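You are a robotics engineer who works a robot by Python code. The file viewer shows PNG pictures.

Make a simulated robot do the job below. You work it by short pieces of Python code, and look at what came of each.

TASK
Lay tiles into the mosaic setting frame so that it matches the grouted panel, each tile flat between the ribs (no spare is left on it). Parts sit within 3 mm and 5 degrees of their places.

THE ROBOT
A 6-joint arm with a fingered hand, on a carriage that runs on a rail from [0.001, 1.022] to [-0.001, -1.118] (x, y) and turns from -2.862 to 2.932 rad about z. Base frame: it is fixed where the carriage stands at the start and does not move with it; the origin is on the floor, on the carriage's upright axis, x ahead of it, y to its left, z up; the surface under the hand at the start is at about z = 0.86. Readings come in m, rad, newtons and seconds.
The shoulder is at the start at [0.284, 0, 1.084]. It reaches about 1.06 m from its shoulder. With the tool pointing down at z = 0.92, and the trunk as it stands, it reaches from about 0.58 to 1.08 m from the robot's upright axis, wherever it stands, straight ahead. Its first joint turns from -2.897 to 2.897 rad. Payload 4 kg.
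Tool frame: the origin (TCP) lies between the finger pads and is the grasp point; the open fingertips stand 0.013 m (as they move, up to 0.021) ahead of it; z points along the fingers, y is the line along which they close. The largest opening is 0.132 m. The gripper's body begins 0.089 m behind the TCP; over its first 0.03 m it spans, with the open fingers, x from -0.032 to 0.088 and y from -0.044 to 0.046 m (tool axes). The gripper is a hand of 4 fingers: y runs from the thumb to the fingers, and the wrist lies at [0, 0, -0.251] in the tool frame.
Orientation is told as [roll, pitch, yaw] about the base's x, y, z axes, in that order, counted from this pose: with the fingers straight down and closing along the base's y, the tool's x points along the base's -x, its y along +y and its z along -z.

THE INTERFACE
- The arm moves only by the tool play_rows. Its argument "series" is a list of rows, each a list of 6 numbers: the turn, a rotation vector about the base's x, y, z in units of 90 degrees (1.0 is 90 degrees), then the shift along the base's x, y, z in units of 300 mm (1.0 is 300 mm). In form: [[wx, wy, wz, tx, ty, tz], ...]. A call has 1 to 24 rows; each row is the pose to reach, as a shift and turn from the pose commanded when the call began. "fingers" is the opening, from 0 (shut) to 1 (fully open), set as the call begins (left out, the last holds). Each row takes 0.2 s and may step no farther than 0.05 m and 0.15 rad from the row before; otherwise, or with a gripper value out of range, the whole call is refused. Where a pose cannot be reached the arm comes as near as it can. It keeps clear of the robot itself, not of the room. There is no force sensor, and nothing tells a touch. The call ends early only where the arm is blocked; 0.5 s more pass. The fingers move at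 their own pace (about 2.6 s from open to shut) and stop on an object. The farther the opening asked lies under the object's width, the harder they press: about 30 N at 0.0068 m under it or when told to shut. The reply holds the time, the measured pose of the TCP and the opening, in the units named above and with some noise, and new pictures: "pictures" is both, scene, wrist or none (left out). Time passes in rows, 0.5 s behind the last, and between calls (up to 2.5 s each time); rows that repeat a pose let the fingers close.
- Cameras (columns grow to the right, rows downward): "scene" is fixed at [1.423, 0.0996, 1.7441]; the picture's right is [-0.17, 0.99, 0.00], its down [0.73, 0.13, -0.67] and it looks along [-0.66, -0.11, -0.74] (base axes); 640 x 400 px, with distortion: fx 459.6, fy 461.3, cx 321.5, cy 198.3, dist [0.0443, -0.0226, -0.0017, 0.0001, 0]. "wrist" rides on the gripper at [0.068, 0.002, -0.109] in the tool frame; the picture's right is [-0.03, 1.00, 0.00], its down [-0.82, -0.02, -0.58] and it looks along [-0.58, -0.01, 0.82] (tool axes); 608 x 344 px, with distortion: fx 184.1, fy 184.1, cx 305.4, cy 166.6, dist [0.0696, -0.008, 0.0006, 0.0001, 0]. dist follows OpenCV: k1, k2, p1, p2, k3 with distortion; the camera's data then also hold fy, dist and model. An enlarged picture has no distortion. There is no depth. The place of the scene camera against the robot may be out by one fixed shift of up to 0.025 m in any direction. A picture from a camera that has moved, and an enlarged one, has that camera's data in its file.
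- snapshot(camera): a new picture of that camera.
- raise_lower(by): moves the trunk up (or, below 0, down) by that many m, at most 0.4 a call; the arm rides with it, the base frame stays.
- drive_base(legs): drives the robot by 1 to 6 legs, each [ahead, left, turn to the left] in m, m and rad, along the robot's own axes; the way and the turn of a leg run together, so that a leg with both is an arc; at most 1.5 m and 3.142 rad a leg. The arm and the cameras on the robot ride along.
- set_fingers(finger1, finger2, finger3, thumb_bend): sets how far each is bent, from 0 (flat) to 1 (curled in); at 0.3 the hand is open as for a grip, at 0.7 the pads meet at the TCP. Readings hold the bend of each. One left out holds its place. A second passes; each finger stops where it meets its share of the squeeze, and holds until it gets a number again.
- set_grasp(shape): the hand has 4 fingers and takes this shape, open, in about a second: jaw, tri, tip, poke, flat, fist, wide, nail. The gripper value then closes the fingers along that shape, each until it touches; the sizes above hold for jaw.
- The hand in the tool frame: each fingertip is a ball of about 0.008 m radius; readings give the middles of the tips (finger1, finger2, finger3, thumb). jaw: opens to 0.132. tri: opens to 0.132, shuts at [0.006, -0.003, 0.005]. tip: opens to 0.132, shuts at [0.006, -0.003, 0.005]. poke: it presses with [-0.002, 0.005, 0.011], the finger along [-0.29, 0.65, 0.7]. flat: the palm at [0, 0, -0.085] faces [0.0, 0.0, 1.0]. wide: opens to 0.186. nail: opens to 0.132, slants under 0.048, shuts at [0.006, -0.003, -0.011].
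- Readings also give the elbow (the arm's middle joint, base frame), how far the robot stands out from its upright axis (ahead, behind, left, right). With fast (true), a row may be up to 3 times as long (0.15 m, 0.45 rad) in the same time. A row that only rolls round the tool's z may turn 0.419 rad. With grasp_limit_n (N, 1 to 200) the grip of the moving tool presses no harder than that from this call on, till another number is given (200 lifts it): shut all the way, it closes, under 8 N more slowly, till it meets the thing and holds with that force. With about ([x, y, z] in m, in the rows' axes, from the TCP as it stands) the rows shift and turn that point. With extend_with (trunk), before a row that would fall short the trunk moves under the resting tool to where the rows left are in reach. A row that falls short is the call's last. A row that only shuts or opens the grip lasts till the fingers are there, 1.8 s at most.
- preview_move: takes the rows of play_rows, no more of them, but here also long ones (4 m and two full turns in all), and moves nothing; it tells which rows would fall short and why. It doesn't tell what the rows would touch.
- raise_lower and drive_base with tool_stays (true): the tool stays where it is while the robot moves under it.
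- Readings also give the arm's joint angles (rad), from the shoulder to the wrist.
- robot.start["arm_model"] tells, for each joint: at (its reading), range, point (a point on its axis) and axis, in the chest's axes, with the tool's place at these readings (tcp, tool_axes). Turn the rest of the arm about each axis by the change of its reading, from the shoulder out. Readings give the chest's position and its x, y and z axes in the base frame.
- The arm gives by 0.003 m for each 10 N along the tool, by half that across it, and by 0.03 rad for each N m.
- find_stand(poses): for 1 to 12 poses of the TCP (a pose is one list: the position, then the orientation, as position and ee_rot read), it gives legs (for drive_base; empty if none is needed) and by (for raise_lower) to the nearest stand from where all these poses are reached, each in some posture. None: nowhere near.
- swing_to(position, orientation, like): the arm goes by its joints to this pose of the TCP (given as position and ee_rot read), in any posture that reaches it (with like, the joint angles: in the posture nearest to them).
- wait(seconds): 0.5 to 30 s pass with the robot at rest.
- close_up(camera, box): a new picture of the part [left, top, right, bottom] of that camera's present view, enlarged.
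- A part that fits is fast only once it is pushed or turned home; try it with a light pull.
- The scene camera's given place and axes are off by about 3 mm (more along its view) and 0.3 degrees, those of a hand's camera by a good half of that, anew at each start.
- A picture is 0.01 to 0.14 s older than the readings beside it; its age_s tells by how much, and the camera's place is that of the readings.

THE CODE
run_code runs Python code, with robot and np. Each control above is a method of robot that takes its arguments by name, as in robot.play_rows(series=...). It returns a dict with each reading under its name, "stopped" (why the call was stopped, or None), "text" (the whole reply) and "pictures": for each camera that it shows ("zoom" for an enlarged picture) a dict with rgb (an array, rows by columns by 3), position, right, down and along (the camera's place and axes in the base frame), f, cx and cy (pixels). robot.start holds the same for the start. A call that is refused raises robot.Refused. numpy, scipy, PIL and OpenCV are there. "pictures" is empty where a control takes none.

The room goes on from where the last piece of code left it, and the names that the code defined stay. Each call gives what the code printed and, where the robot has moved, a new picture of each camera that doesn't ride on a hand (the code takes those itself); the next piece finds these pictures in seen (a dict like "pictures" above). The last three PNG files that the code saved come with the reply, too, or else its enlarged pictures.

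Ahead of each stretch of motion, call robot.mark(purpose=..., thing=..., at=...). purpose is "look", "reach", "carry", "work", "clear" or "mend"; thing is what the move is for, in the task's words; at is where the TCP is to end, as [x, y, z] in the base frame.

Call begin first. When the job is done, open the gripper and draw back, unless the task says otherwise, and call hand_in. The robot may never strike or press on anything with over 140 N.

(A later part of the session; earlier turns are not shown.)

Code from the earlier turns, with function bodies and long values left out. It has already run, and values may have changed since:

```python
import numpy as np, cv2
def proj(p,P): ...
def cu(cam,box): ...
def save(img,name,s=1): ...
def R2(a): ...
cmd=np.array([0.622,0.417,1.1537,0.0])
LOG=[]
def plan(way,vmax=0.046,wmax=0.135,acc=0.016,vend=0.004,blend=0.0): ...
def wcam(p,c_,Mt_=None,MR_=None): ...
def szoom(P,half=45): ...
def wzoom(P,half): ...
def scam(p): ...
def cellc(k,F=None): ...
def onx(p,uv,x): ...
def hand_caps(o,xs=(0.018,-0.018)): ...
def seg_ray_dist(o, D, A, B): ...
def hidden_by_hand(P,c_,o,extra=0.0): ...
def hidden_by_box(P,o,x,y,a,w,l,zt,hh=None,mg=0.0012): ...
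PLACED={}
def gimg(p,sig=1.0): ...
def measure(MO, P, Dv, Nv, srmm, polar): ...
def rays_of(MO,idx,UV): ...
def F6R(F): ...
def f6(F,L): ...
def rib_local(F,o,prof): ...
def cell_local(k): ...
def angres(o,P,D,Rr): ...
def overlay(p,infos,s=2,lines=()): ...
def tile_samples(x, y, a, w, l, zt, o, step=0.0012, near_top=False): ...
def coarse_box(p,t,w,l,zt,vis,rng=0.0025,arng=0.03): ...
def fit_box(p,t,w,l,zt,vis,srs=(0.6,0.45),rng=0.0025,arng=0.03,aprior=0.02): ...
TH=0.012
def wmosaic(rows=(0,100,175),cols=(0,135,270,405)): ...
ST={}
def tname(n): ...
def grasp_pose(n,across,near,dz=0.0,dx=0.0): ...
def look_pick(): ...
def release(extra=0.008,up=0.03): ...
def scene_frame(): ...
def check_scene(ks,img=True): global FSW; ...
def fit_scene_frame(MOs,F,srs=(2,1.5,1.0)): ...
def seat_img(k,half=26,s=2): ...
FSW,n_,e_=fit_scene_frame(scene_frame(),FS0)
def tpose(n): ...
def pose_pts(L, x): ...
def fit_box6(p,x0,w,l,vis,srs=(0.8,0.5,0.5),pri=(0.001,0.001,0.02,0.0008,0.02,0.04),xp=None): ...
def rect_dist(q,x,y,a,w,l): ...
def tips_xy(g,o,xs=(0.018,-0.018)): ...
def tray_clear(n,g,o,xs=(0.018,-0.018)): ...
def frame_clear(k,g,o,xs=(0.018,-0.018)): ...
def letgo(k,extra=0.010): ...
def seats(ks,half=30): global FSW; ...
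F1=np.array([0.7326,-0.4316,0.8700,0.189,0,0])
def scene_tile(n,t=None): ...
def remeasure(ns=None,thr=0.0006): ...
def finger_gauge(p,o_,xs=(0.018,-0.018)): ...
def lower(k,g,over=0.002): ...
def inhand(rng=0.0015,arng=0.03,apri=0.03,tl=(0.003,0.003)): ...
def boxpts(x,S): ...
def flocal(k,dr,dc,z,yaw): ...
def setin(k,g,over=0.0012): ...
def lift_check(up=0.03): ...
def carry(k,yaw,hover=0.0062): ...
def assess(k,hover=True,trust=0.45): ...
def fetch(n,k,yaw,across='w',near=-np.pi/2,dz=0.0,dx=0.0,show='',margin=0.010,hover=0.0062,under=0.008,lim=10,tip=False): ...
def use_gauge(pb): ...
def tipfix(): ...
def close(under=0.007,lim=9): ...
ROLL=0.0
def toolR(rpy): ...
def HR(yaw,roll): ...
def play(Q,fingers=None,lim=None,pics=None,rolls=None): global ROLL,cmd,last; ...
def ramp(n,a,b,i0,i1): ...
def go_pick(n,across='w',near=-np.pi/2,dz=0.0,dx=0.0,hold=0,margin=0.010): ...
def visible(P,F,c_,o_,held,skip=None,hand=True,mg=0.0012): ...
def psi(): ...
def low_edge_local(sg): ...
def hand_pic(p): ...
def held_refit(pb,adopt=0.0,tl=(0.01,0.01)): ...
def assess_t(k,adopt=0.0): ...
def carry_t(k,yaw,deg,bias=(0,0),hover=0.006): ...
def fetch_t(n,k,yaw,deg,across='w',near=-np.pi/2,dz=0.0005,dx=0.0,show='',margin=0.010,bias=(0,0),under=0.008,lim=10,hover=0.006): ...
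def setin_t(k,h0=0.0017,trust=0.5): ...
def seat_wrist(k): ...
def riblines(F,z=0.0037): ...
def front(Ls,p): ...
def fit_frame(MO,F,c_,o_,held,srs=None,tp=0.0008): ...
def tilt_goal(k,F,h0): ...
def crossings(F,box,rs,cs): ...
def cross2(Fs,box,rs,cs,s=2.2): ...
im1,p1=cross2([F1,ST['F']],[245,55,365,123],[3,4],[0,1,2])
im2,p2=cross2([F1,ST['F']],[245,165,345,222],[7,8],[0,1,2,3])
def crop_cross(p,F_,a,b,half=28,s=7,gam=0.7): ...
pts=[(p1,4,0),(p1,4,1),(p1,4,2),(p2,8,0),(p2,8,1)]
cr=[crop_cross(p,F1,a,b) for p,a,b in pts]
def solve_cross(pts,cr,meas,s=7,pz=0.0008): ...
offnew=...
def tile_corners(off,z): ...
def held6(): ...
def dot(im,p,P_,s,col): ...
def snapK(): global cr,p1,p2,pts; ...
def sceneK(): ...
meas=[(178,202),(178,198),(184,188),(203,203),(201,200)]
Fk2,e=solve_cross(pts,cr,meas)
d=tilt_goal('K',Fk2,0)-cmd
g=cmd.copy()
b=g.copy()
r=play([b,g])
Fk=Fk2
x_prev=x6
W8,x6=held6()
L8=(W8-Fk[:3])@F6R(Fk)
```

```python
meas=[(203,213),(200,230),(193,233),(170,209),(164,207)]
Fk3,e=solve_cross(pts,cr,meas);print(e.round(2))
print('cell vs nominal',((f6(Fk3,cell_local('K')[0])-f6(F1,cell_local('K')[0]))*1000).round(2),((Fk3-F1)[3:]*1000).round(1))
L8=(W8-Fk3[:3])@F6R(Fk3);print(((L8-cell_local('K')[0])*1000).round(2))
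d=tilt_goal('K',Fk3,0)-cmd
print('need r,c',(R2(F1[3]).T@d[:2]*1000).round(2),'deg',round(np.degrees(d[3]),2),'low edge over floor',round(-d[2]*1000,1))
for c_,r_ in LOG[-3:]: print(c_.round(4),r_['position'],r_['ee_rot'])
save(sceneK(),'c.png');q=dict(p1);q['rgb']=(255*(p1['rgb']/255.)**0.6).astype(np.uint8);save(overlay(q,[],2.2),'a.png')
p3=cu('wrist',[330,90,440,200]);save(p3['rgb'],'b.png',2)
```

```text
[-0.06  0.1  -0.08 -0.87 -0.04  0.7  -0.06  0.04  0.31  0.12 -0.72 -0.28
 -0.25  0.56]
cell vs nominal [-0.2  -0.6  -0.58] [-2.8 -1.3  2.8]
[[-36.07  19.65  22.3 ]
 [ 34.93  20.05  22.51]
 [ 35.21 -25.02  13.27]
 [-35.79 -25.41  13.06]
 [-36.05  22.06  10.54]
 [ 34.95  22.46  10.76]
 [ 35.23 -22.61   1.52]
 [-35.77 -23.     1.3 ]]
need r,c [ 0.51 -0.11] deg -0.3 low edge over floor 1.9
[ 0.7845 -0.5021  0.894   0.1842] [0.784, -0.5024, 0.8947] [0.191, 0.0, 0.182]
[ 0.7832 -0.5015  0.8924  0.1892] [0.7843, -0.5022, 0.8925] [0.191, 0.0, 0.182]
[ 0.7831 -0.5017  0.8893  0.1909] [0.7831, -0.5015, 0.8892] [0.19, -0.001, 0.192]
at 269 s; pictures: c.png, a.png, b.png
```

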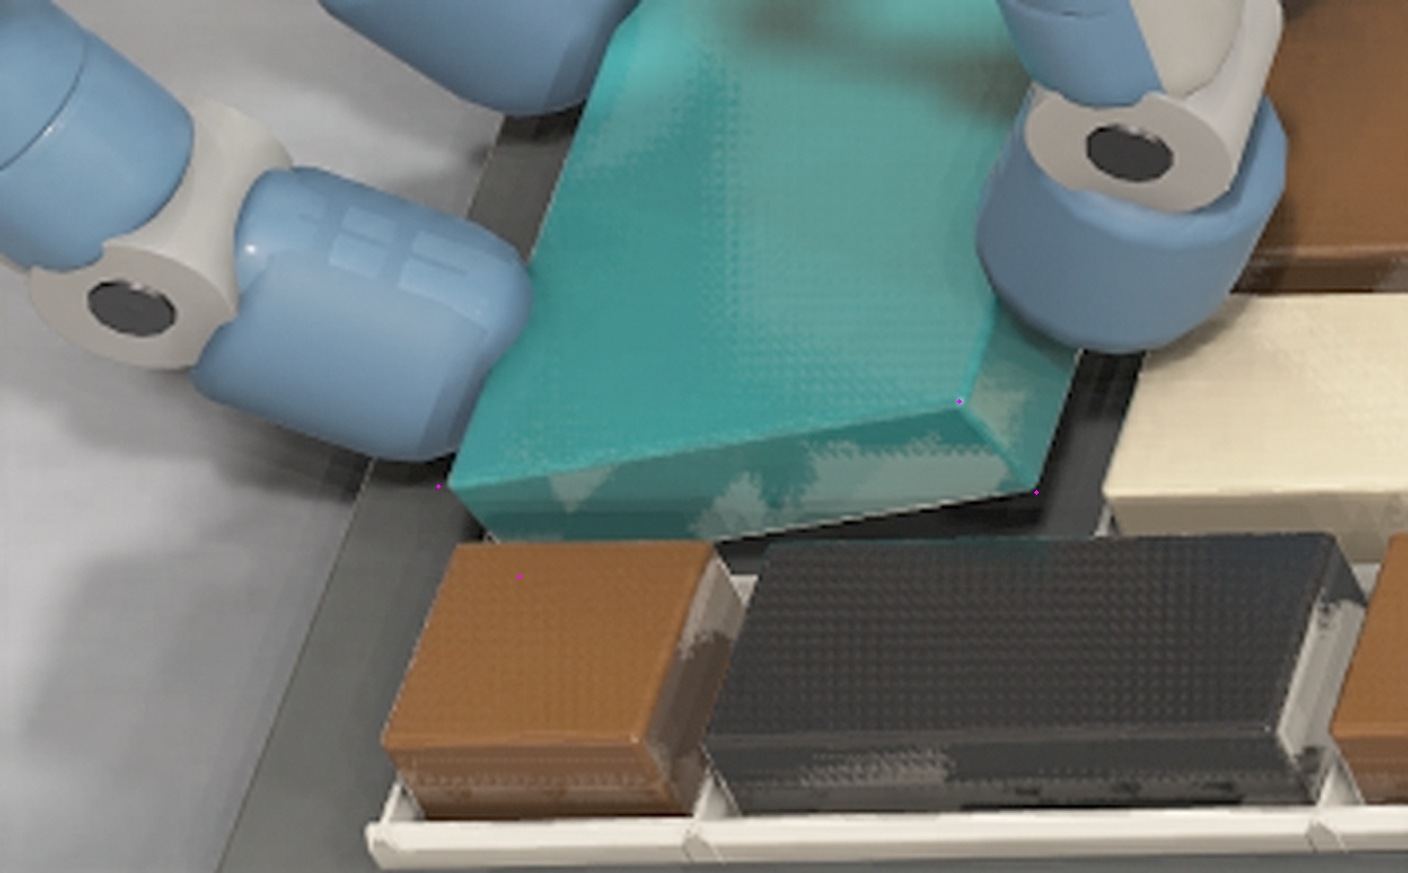

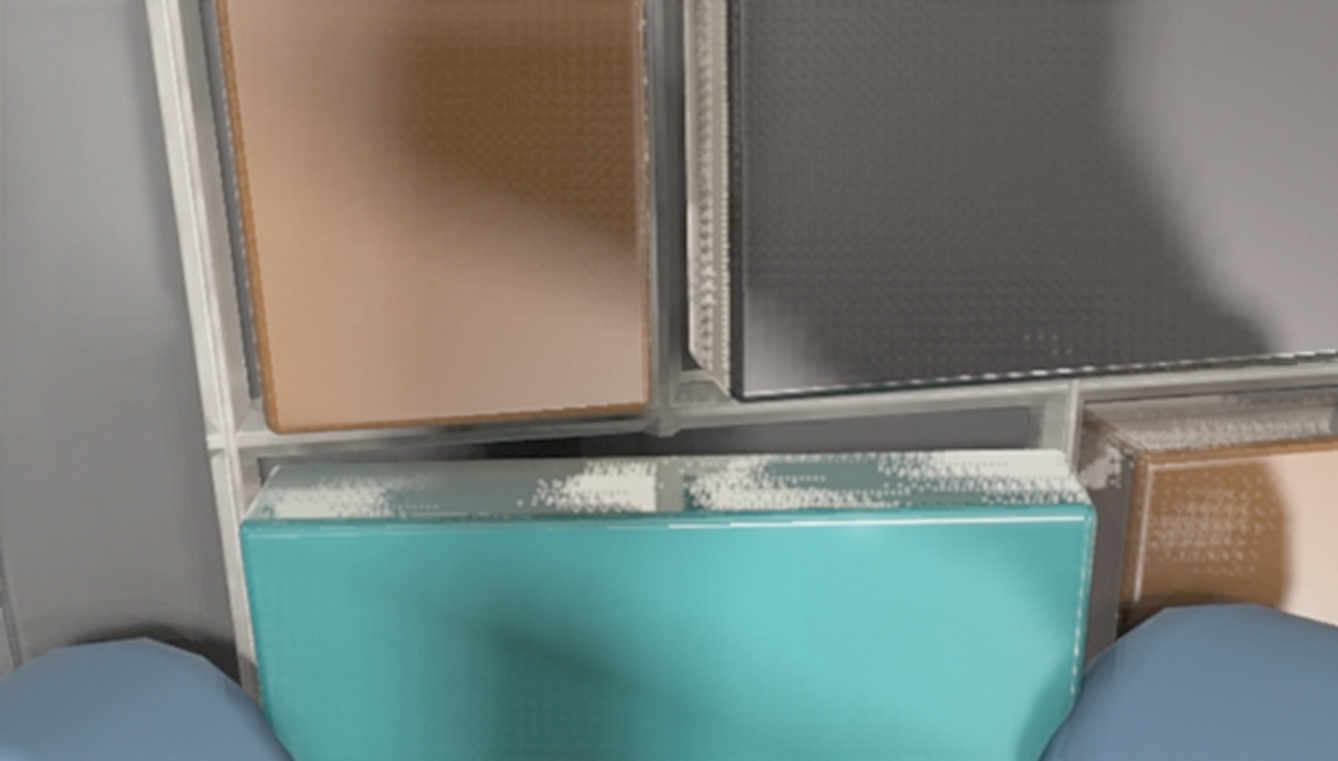

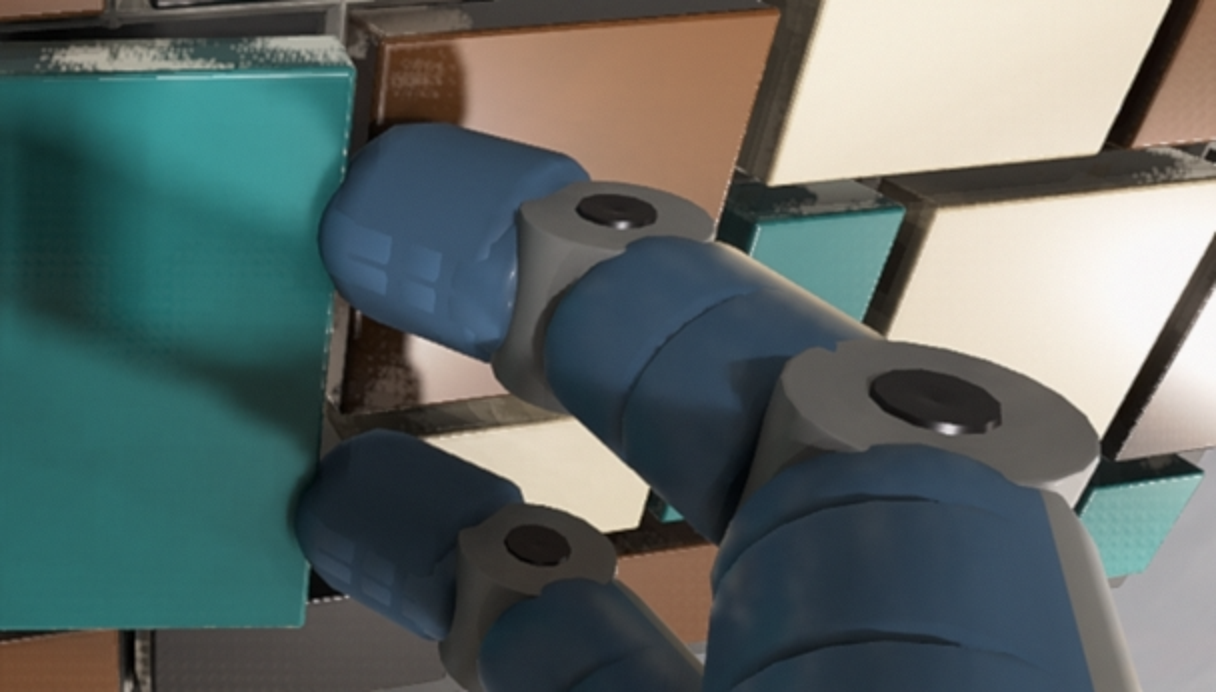

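```python
g=cmd.copy();g[:2]+=R2(F1[3])@np.array([0.00042,-0.00015]);g[3]-=np.radians(0.15);g[2]-=0.0002
r=play([g]);print(r['opening'],r['position'],r['ee_rot'])
Fk=Fk3;snapK();x_prev=x6
W8,x6=held6();print('in-hand change',((x6-x_prev)*[1000,1000,57.3,1000,57.3,57.3]).round(2));L8=(W8-Fk[:3])@F6R(Fk);print(((L8-cell_local('K')[0])*1000).round(2))
save(sceneK(),'c.png')
```

```text
0.0435 [0.7832, -0.5014, 0.8891] [0.19, -0.001, 0.192]
in-hand change [-0.01 -0.04 -0.02  0.04  0.06 -0.02]
[[-35.6   19.55  22.18]
 [ 35.4   19.75  22.31]
 [ 35.55 -25.31  13.05]
 [-35.45 -25.51  12.92]
 [-35.58  21.96  10.42]
 [ 35.42  22.17  10.55]
 [ 35.57 -22.89   1.3 ]
 [-35.43 -23.1    1.17]]
at 270 s; pictures: scene, a.png, b.png, c.png
```

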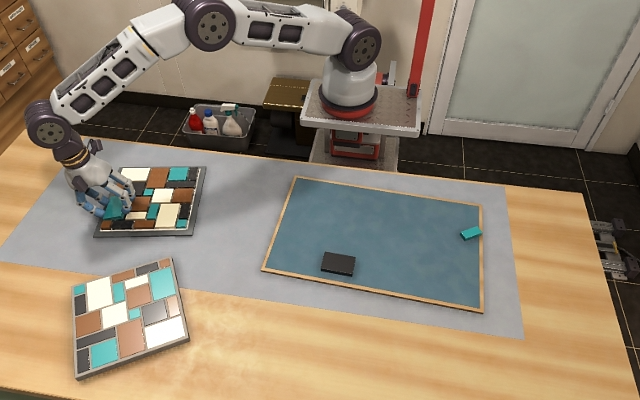

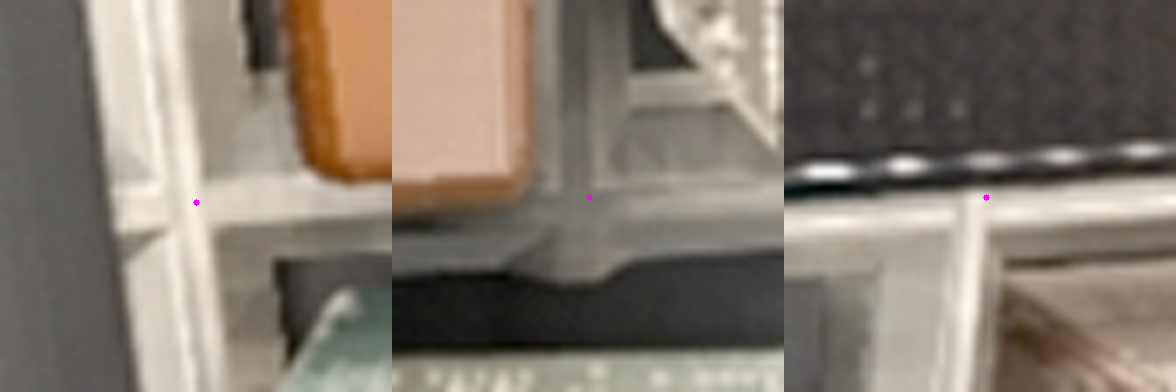

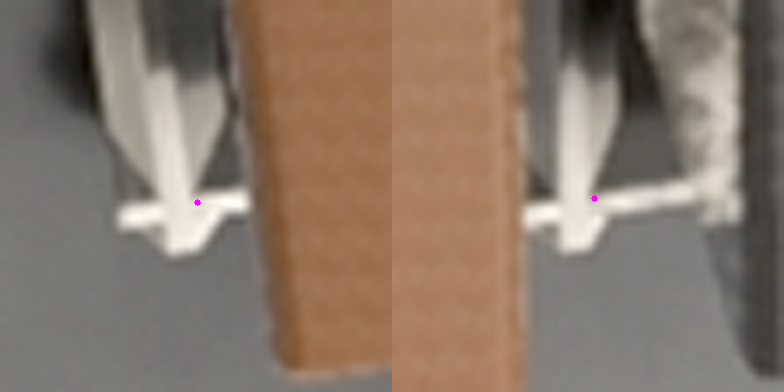

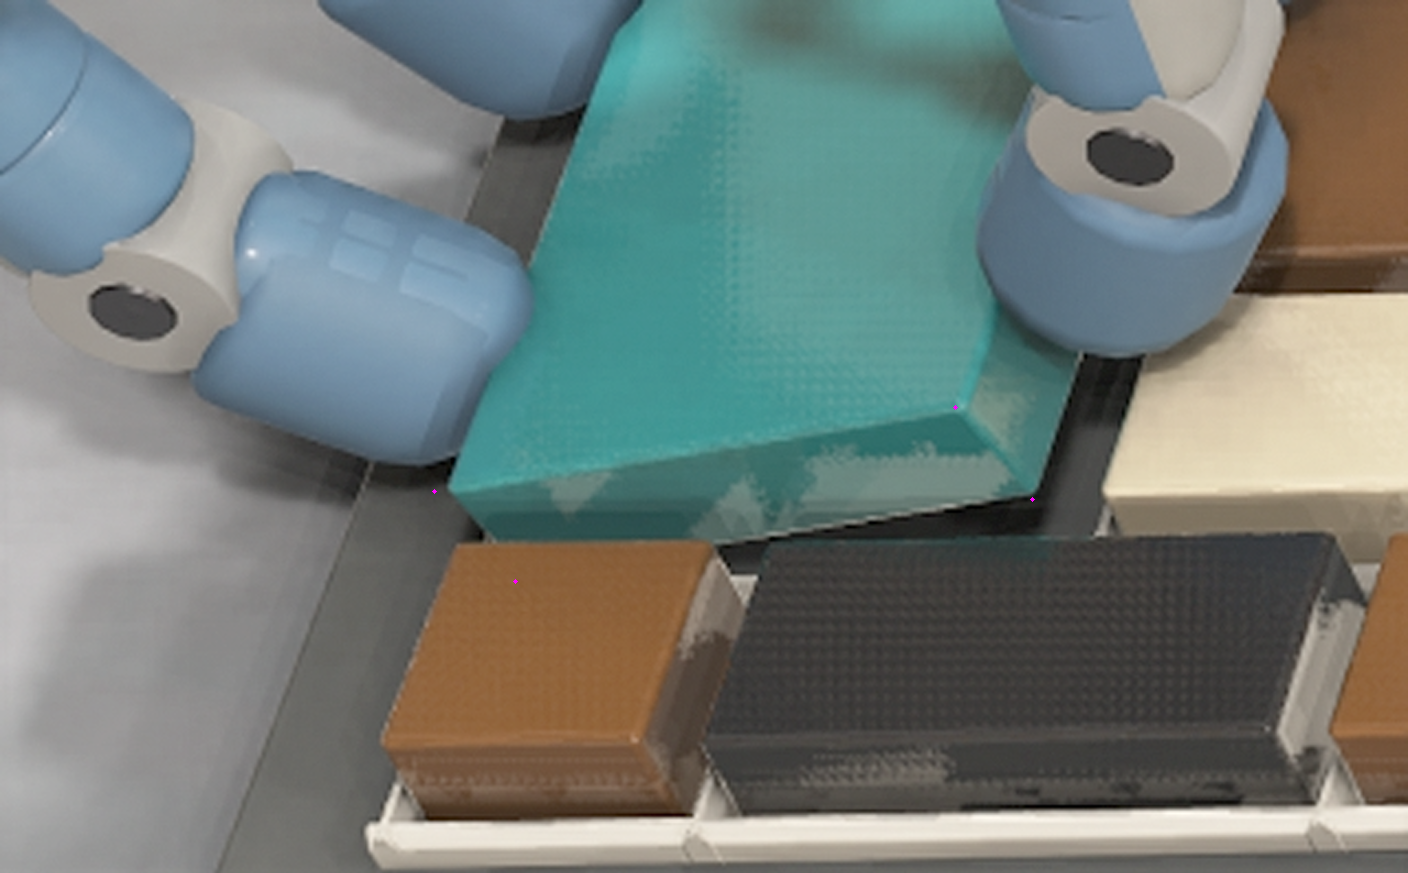

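```python
meas=[(186,211),(187,215),(188,212),(178,209),(182,208)]
Fk4,e=solve_cross(pts,cr,meas);print(e.round(2))
L8=(W8-Fk4[:3])@F6R(Fk4);print(((L8-cell_local('K')[0])*1000).round(2))
```

```text
[ 0.05  0.29 -0.25 -0.87  0.13  0.5   0.01  0.12  0.11  0.04 -0.82 -0.52
 -0.09  0.46]
[[-35.89  19.76  22.26]
 [ 35.11  20.14  22.35]
 [ 35.36 -24.93  13.12]
 [-35.64 -25.3   13.04]
 [-35.88  22.17  10.5 ]
 [ 35.11  22.54  10.59]
 [ 35.36 -22.52   1.37]
 [-35.63 -22.9    1.28]]
at 270 s; pictures: none, as the robot has not moved
```

```python
ST['F']=Fk4
letgo('K',0.008); save(seat_wrist('K'),'a.png'); save(seats('K',34),'b.png',2)
```

```text
frame moved [-0.03  0.18 -0.44] 40
at 271 s; pictures: scene, a.png, b.png
```

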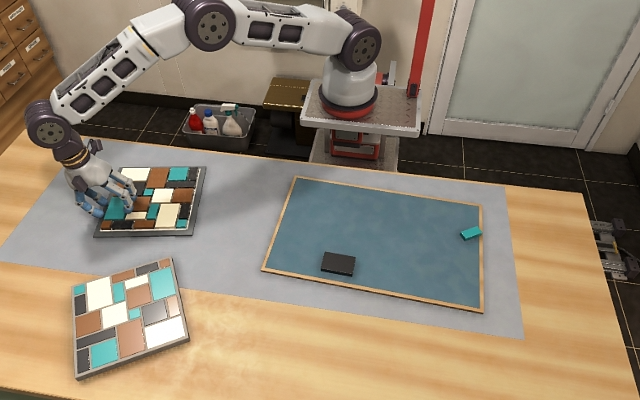

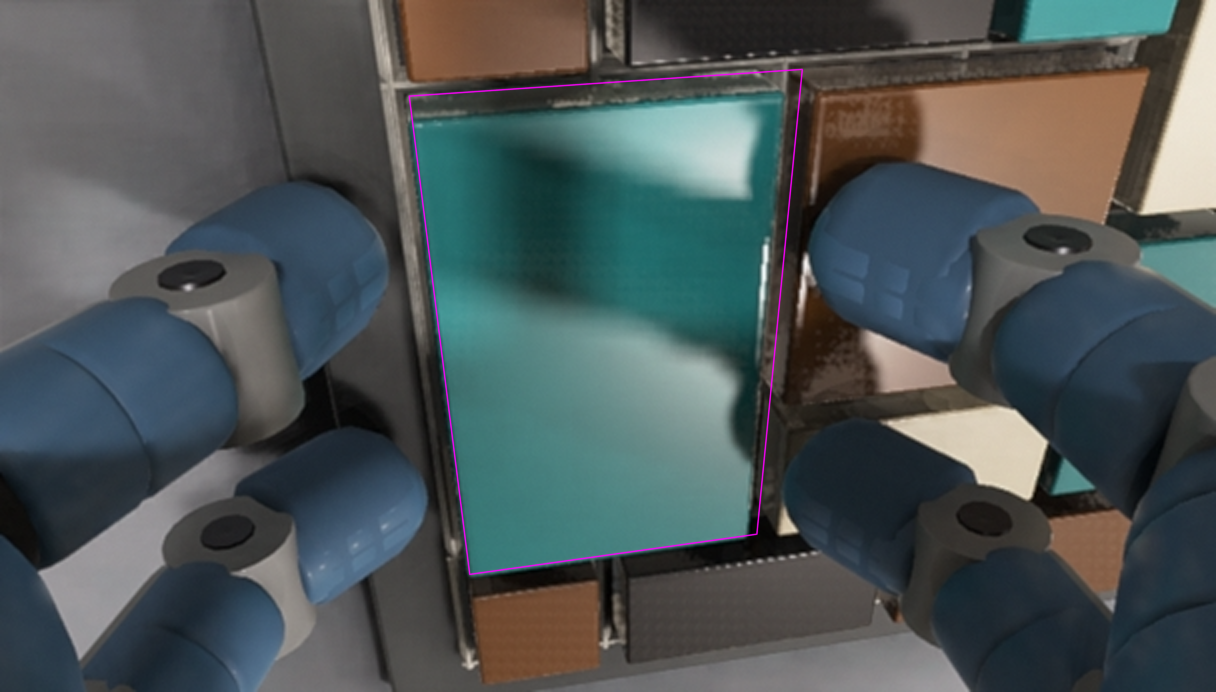

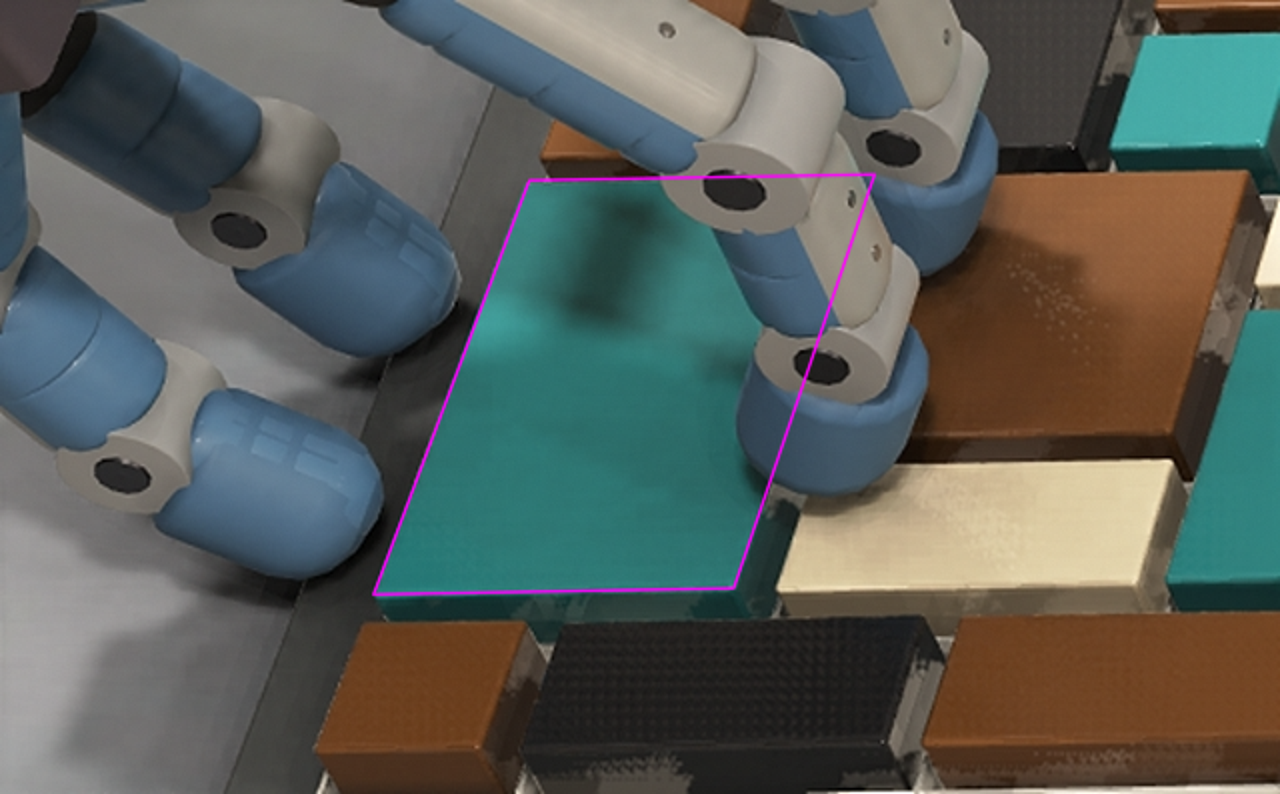

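```python
L_,w,l=cell_local('K');C=f6(Fk4,L_);pw=wzoom(C+[0,0,0.012],120)
def outline(F_,k,z):
    L_,w,l=cell_local(k);return f6(F_,L_+np.array([[sx*(w-0.0005)/2,sy*(l-0.0005)/2,z] for sx,sy in((1,1),(1,-1),(-1,-1),(-1,1))]))
save(overlay(pw,[],2.2,lines=[outline(Fk4,k,TH-0.0002) for k in 'KLRF']),'a.png')
```

```text
at 271 s; pictures: a.png
```

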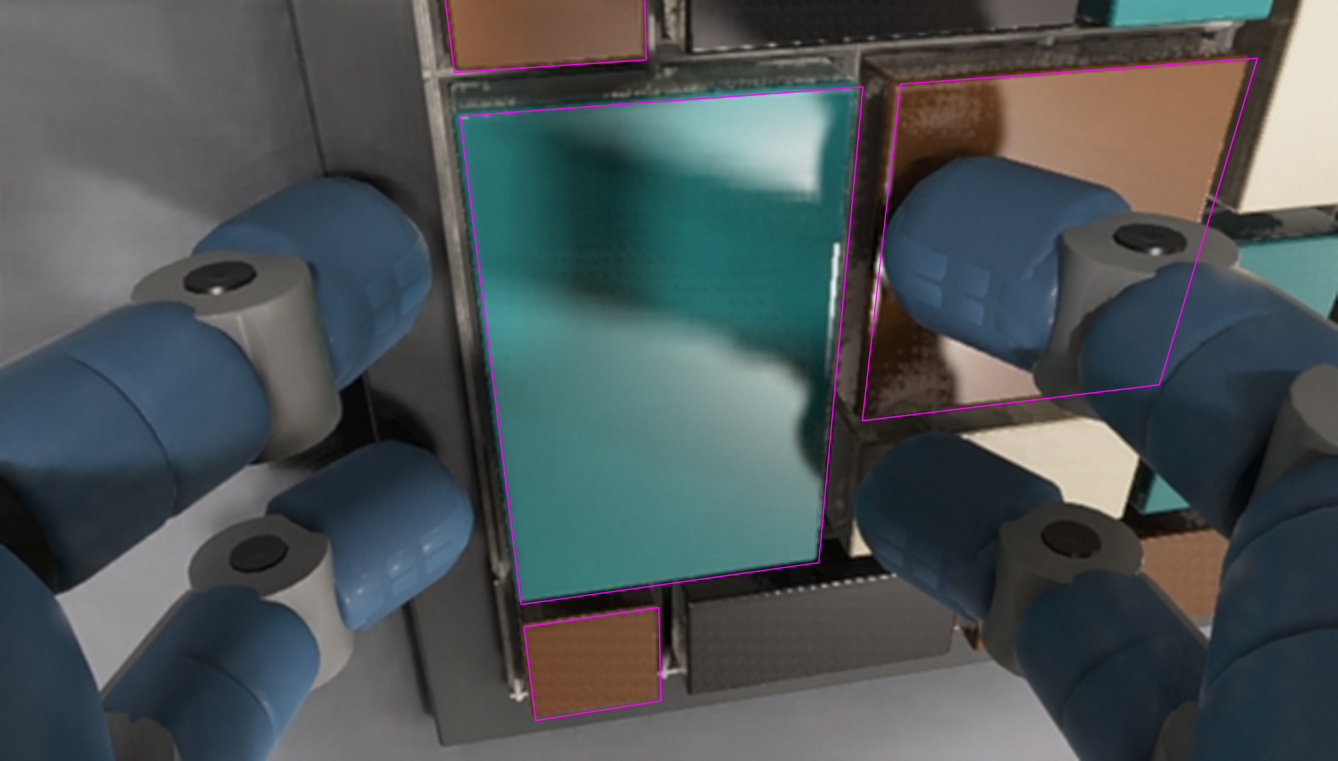

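```python
end=np.array([0.69,-0.44,1.07,0.189])
robot.mark(purpose='clear',thing='mosaic setting frame',at=[float(v) for v in end[:3]])
up=cmd.copy();up[2]=0.96
Q=plan([up,end],blend=0.04,acc=0.013,vend=0.004)
r=play(Q,fingers=1.0,rolls=ramp(len(Q),ROLL,0,2,len(Q)-1),pics='wrist');print(r['position'],r['ee_rot'],r['opening'])
seats('A')
ps=szoom(f6(FSW,[0,0,0.008]),105)
save(overlay(ps,[],2.2,lines=[outline(FSW,k,TH-0.0002) for k in PLACED]),'a.png')
pw=wzoom(f6(F1,[0,0,0.008]),380);save(pw['rgb'],'b.png',2.2)
save(ps['rgb'],'c.png',2.2)
```

```text
[0.6902, -0.44, 1.0698] [-0.001, 0.001, 0.19] 0.1318
frame moved [-0.02  0.18 -0.5 ] 40
Traceback (most recent call last):
  File "code109", line 9, in <module>
    pw=wzoom(f6(F1,[0,0,0.008]),380);save(pw['rgb'],'b.png',2.2)
  File "code18", line 3, in wzoom
    def wzoom(P,half): return wcam(zoom_at('wrist',wfull(),P,half),cmd)
                                   ~~~~~~~^^^^^^^^^^^^^^^^^^^^^^^^
  File "code5", line 62, in zoom_at
    return cu(cam,[float(l),float(t),float(l+2*hw),float(t+2*hh)])
  File "code3", line 2, in cu
    return robot.close_up(camera=cam,box=box)['pictures']['zoom']
           ~~~~~~~~~~~~~~^^^^^^^^^^^^^^^^^^^^
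Refused: -152.0 is not a number from 0 to 608
at 273 s; pictures: scene, a.png
```

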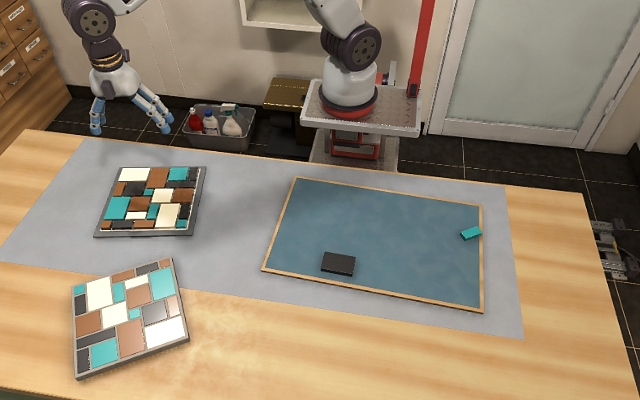

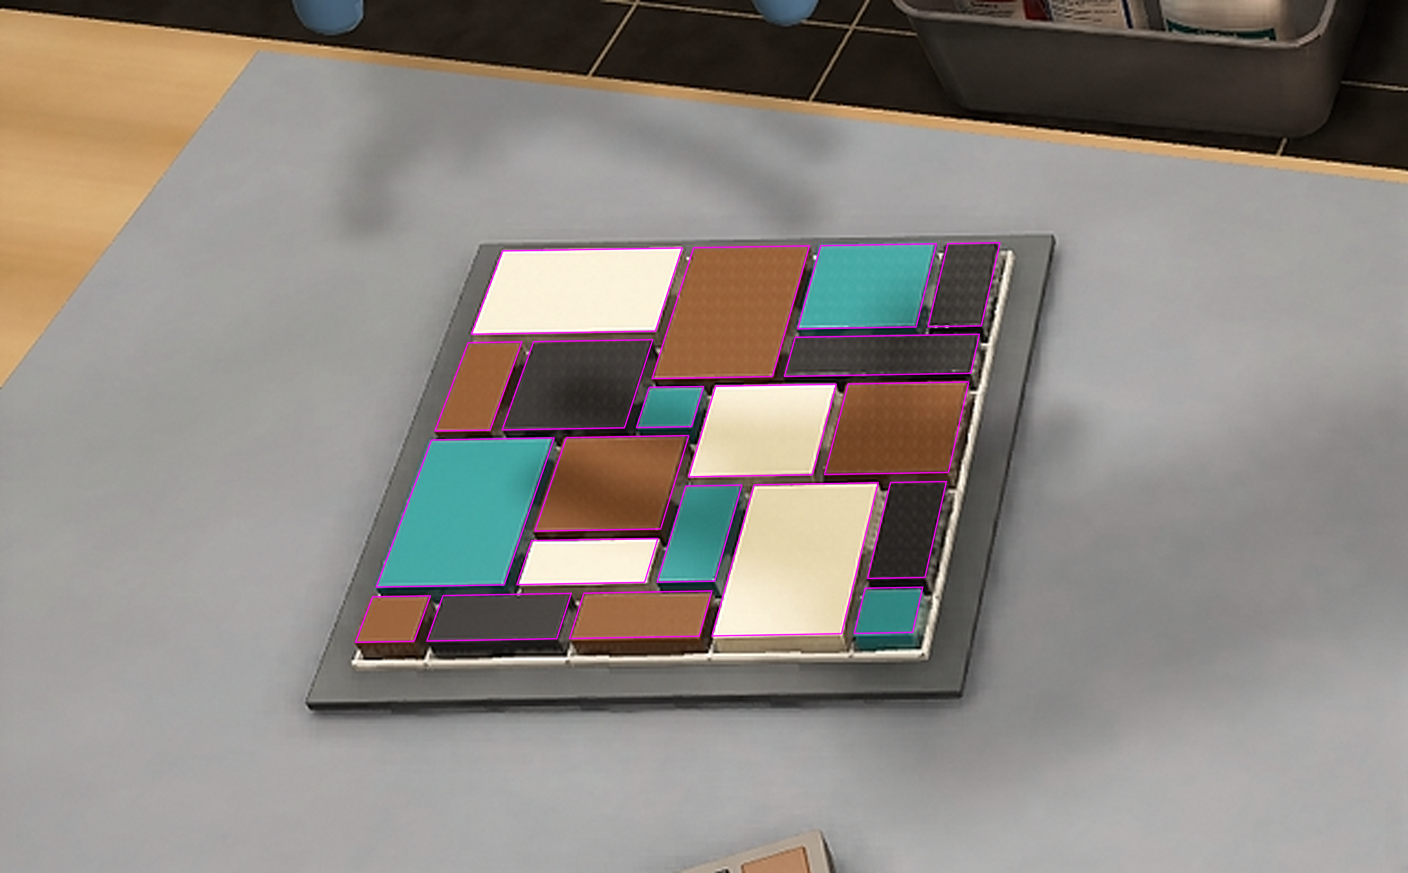

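```python
ims=[]
for r_ in(-0.05,0.05):
    row=[]
    for c_ in(-0.05,0.05):
        p=szoom(f6(FSW,[r_,c_,0.008]),36);q=dict(p);q['rgb']=(255*(p['rgb']/255.)**0.8).astype(np.uint8)
        row.append(overlay(q,[],1.5,lines=[outline(FSW,k,TH-0.0002) for k in PLACED]))
    ims.append(np.hstack(row))
save(np.vstack(ims),'a.png')
# rectified frame vs panel
p=szoom(f6(FSW,[0,0,0.008]),62);S=520
src=np.float32([proj(p,f6(FSW,np.array([a,b,TH]))) for a,b in((-.11,-.11),(-.11,.11),(.11,.11),(.11,-.11))]);dst=np.float32([[0,0],[S,0],[S,S],[0,S]])
A_=cv2.warpPerspective(p['rgb'],cv2.getPerspectiveTransform(src,dst),(S,S))
pp=cu('scene',[60,250,200,385]);src=np.float32([[493,259],[166,376],[148,104],[440,17]])
src=np.float32([[493,259],[166,376],[148,104],[440,17]])
B_=cv2.warpPerspective(pp['rgb'],cv2.getPerspectiveTransform(src,np.float32([[12,12],[S-12,12],[S-12,S-12],[12,S-12]])),(S,S))
save(np.hstack([A_,B_]),'b.png',1.3)
save(cu('wrist',[180,0,440,240])['rgb'],'c.png',2.2)
```

```text
at 273 s; pictures: a.png, b.png, c.png
```

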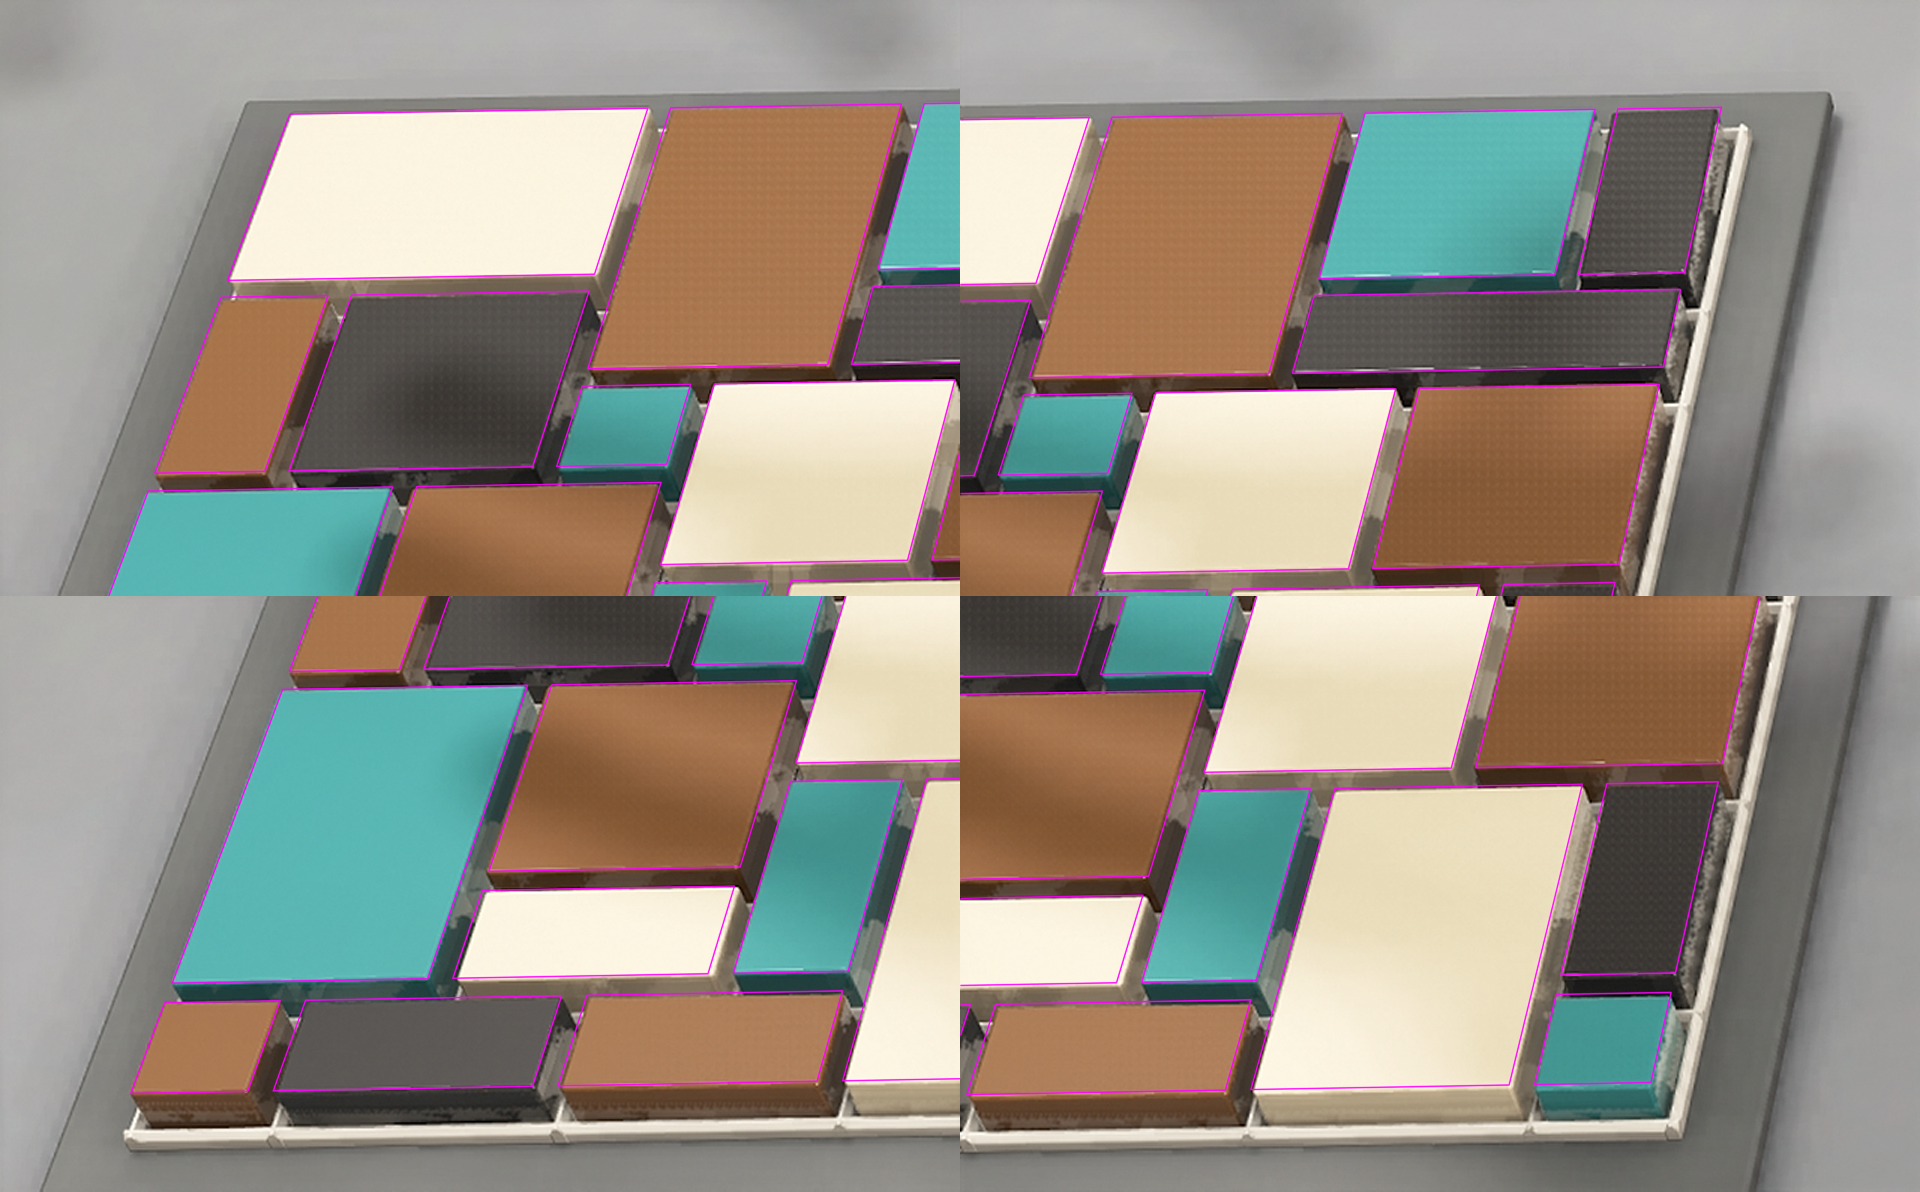

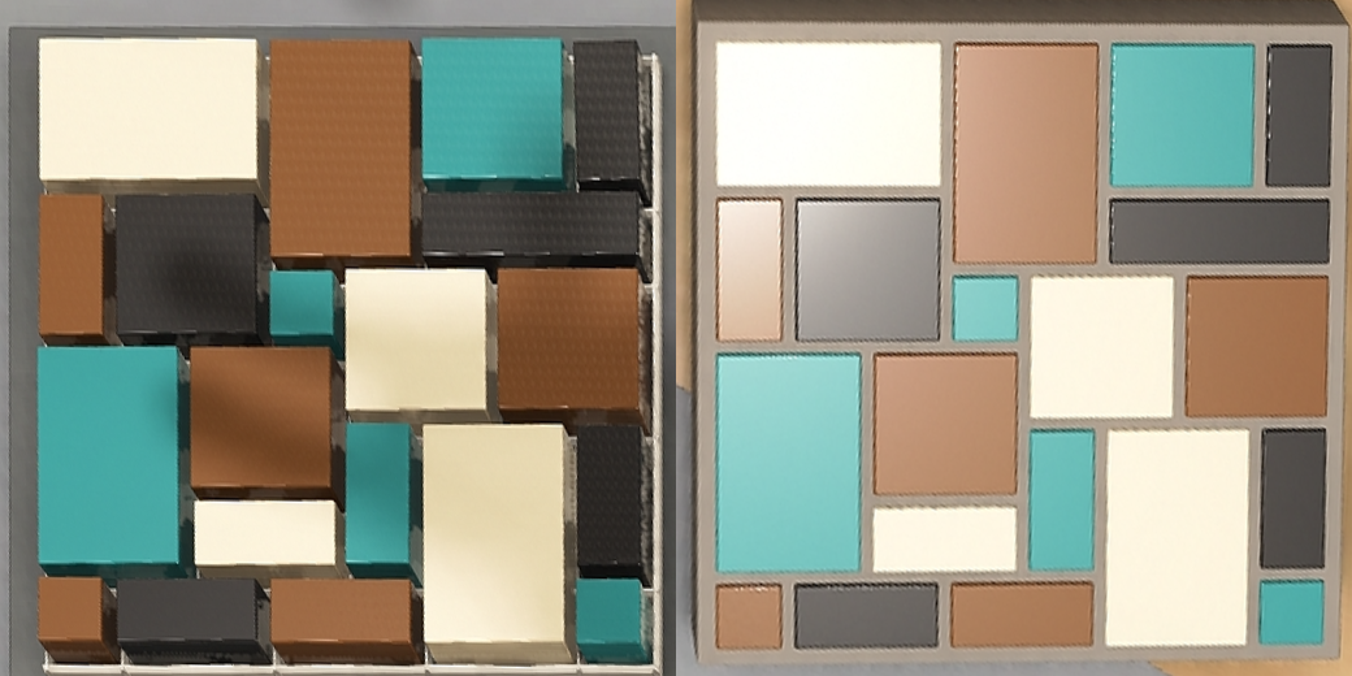

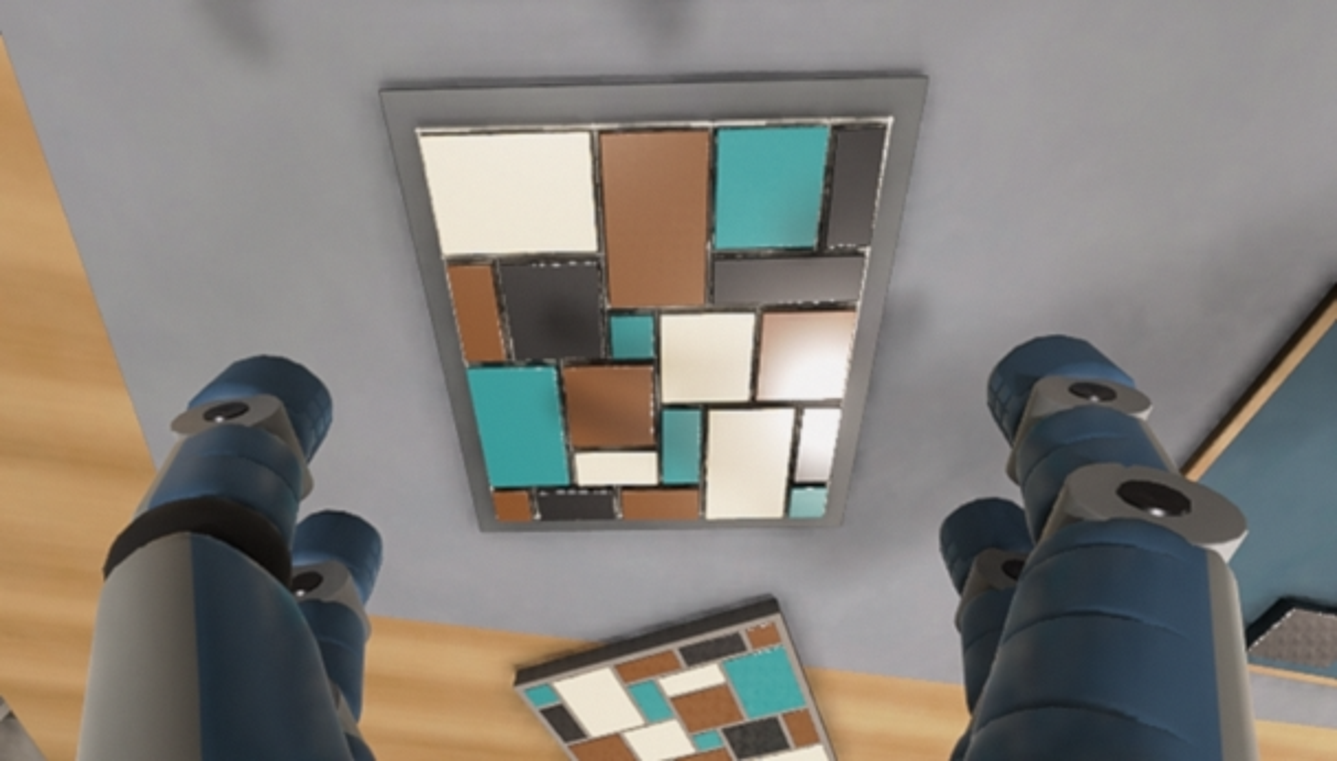

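Request:
hand_in()

```text
Handed in.
```

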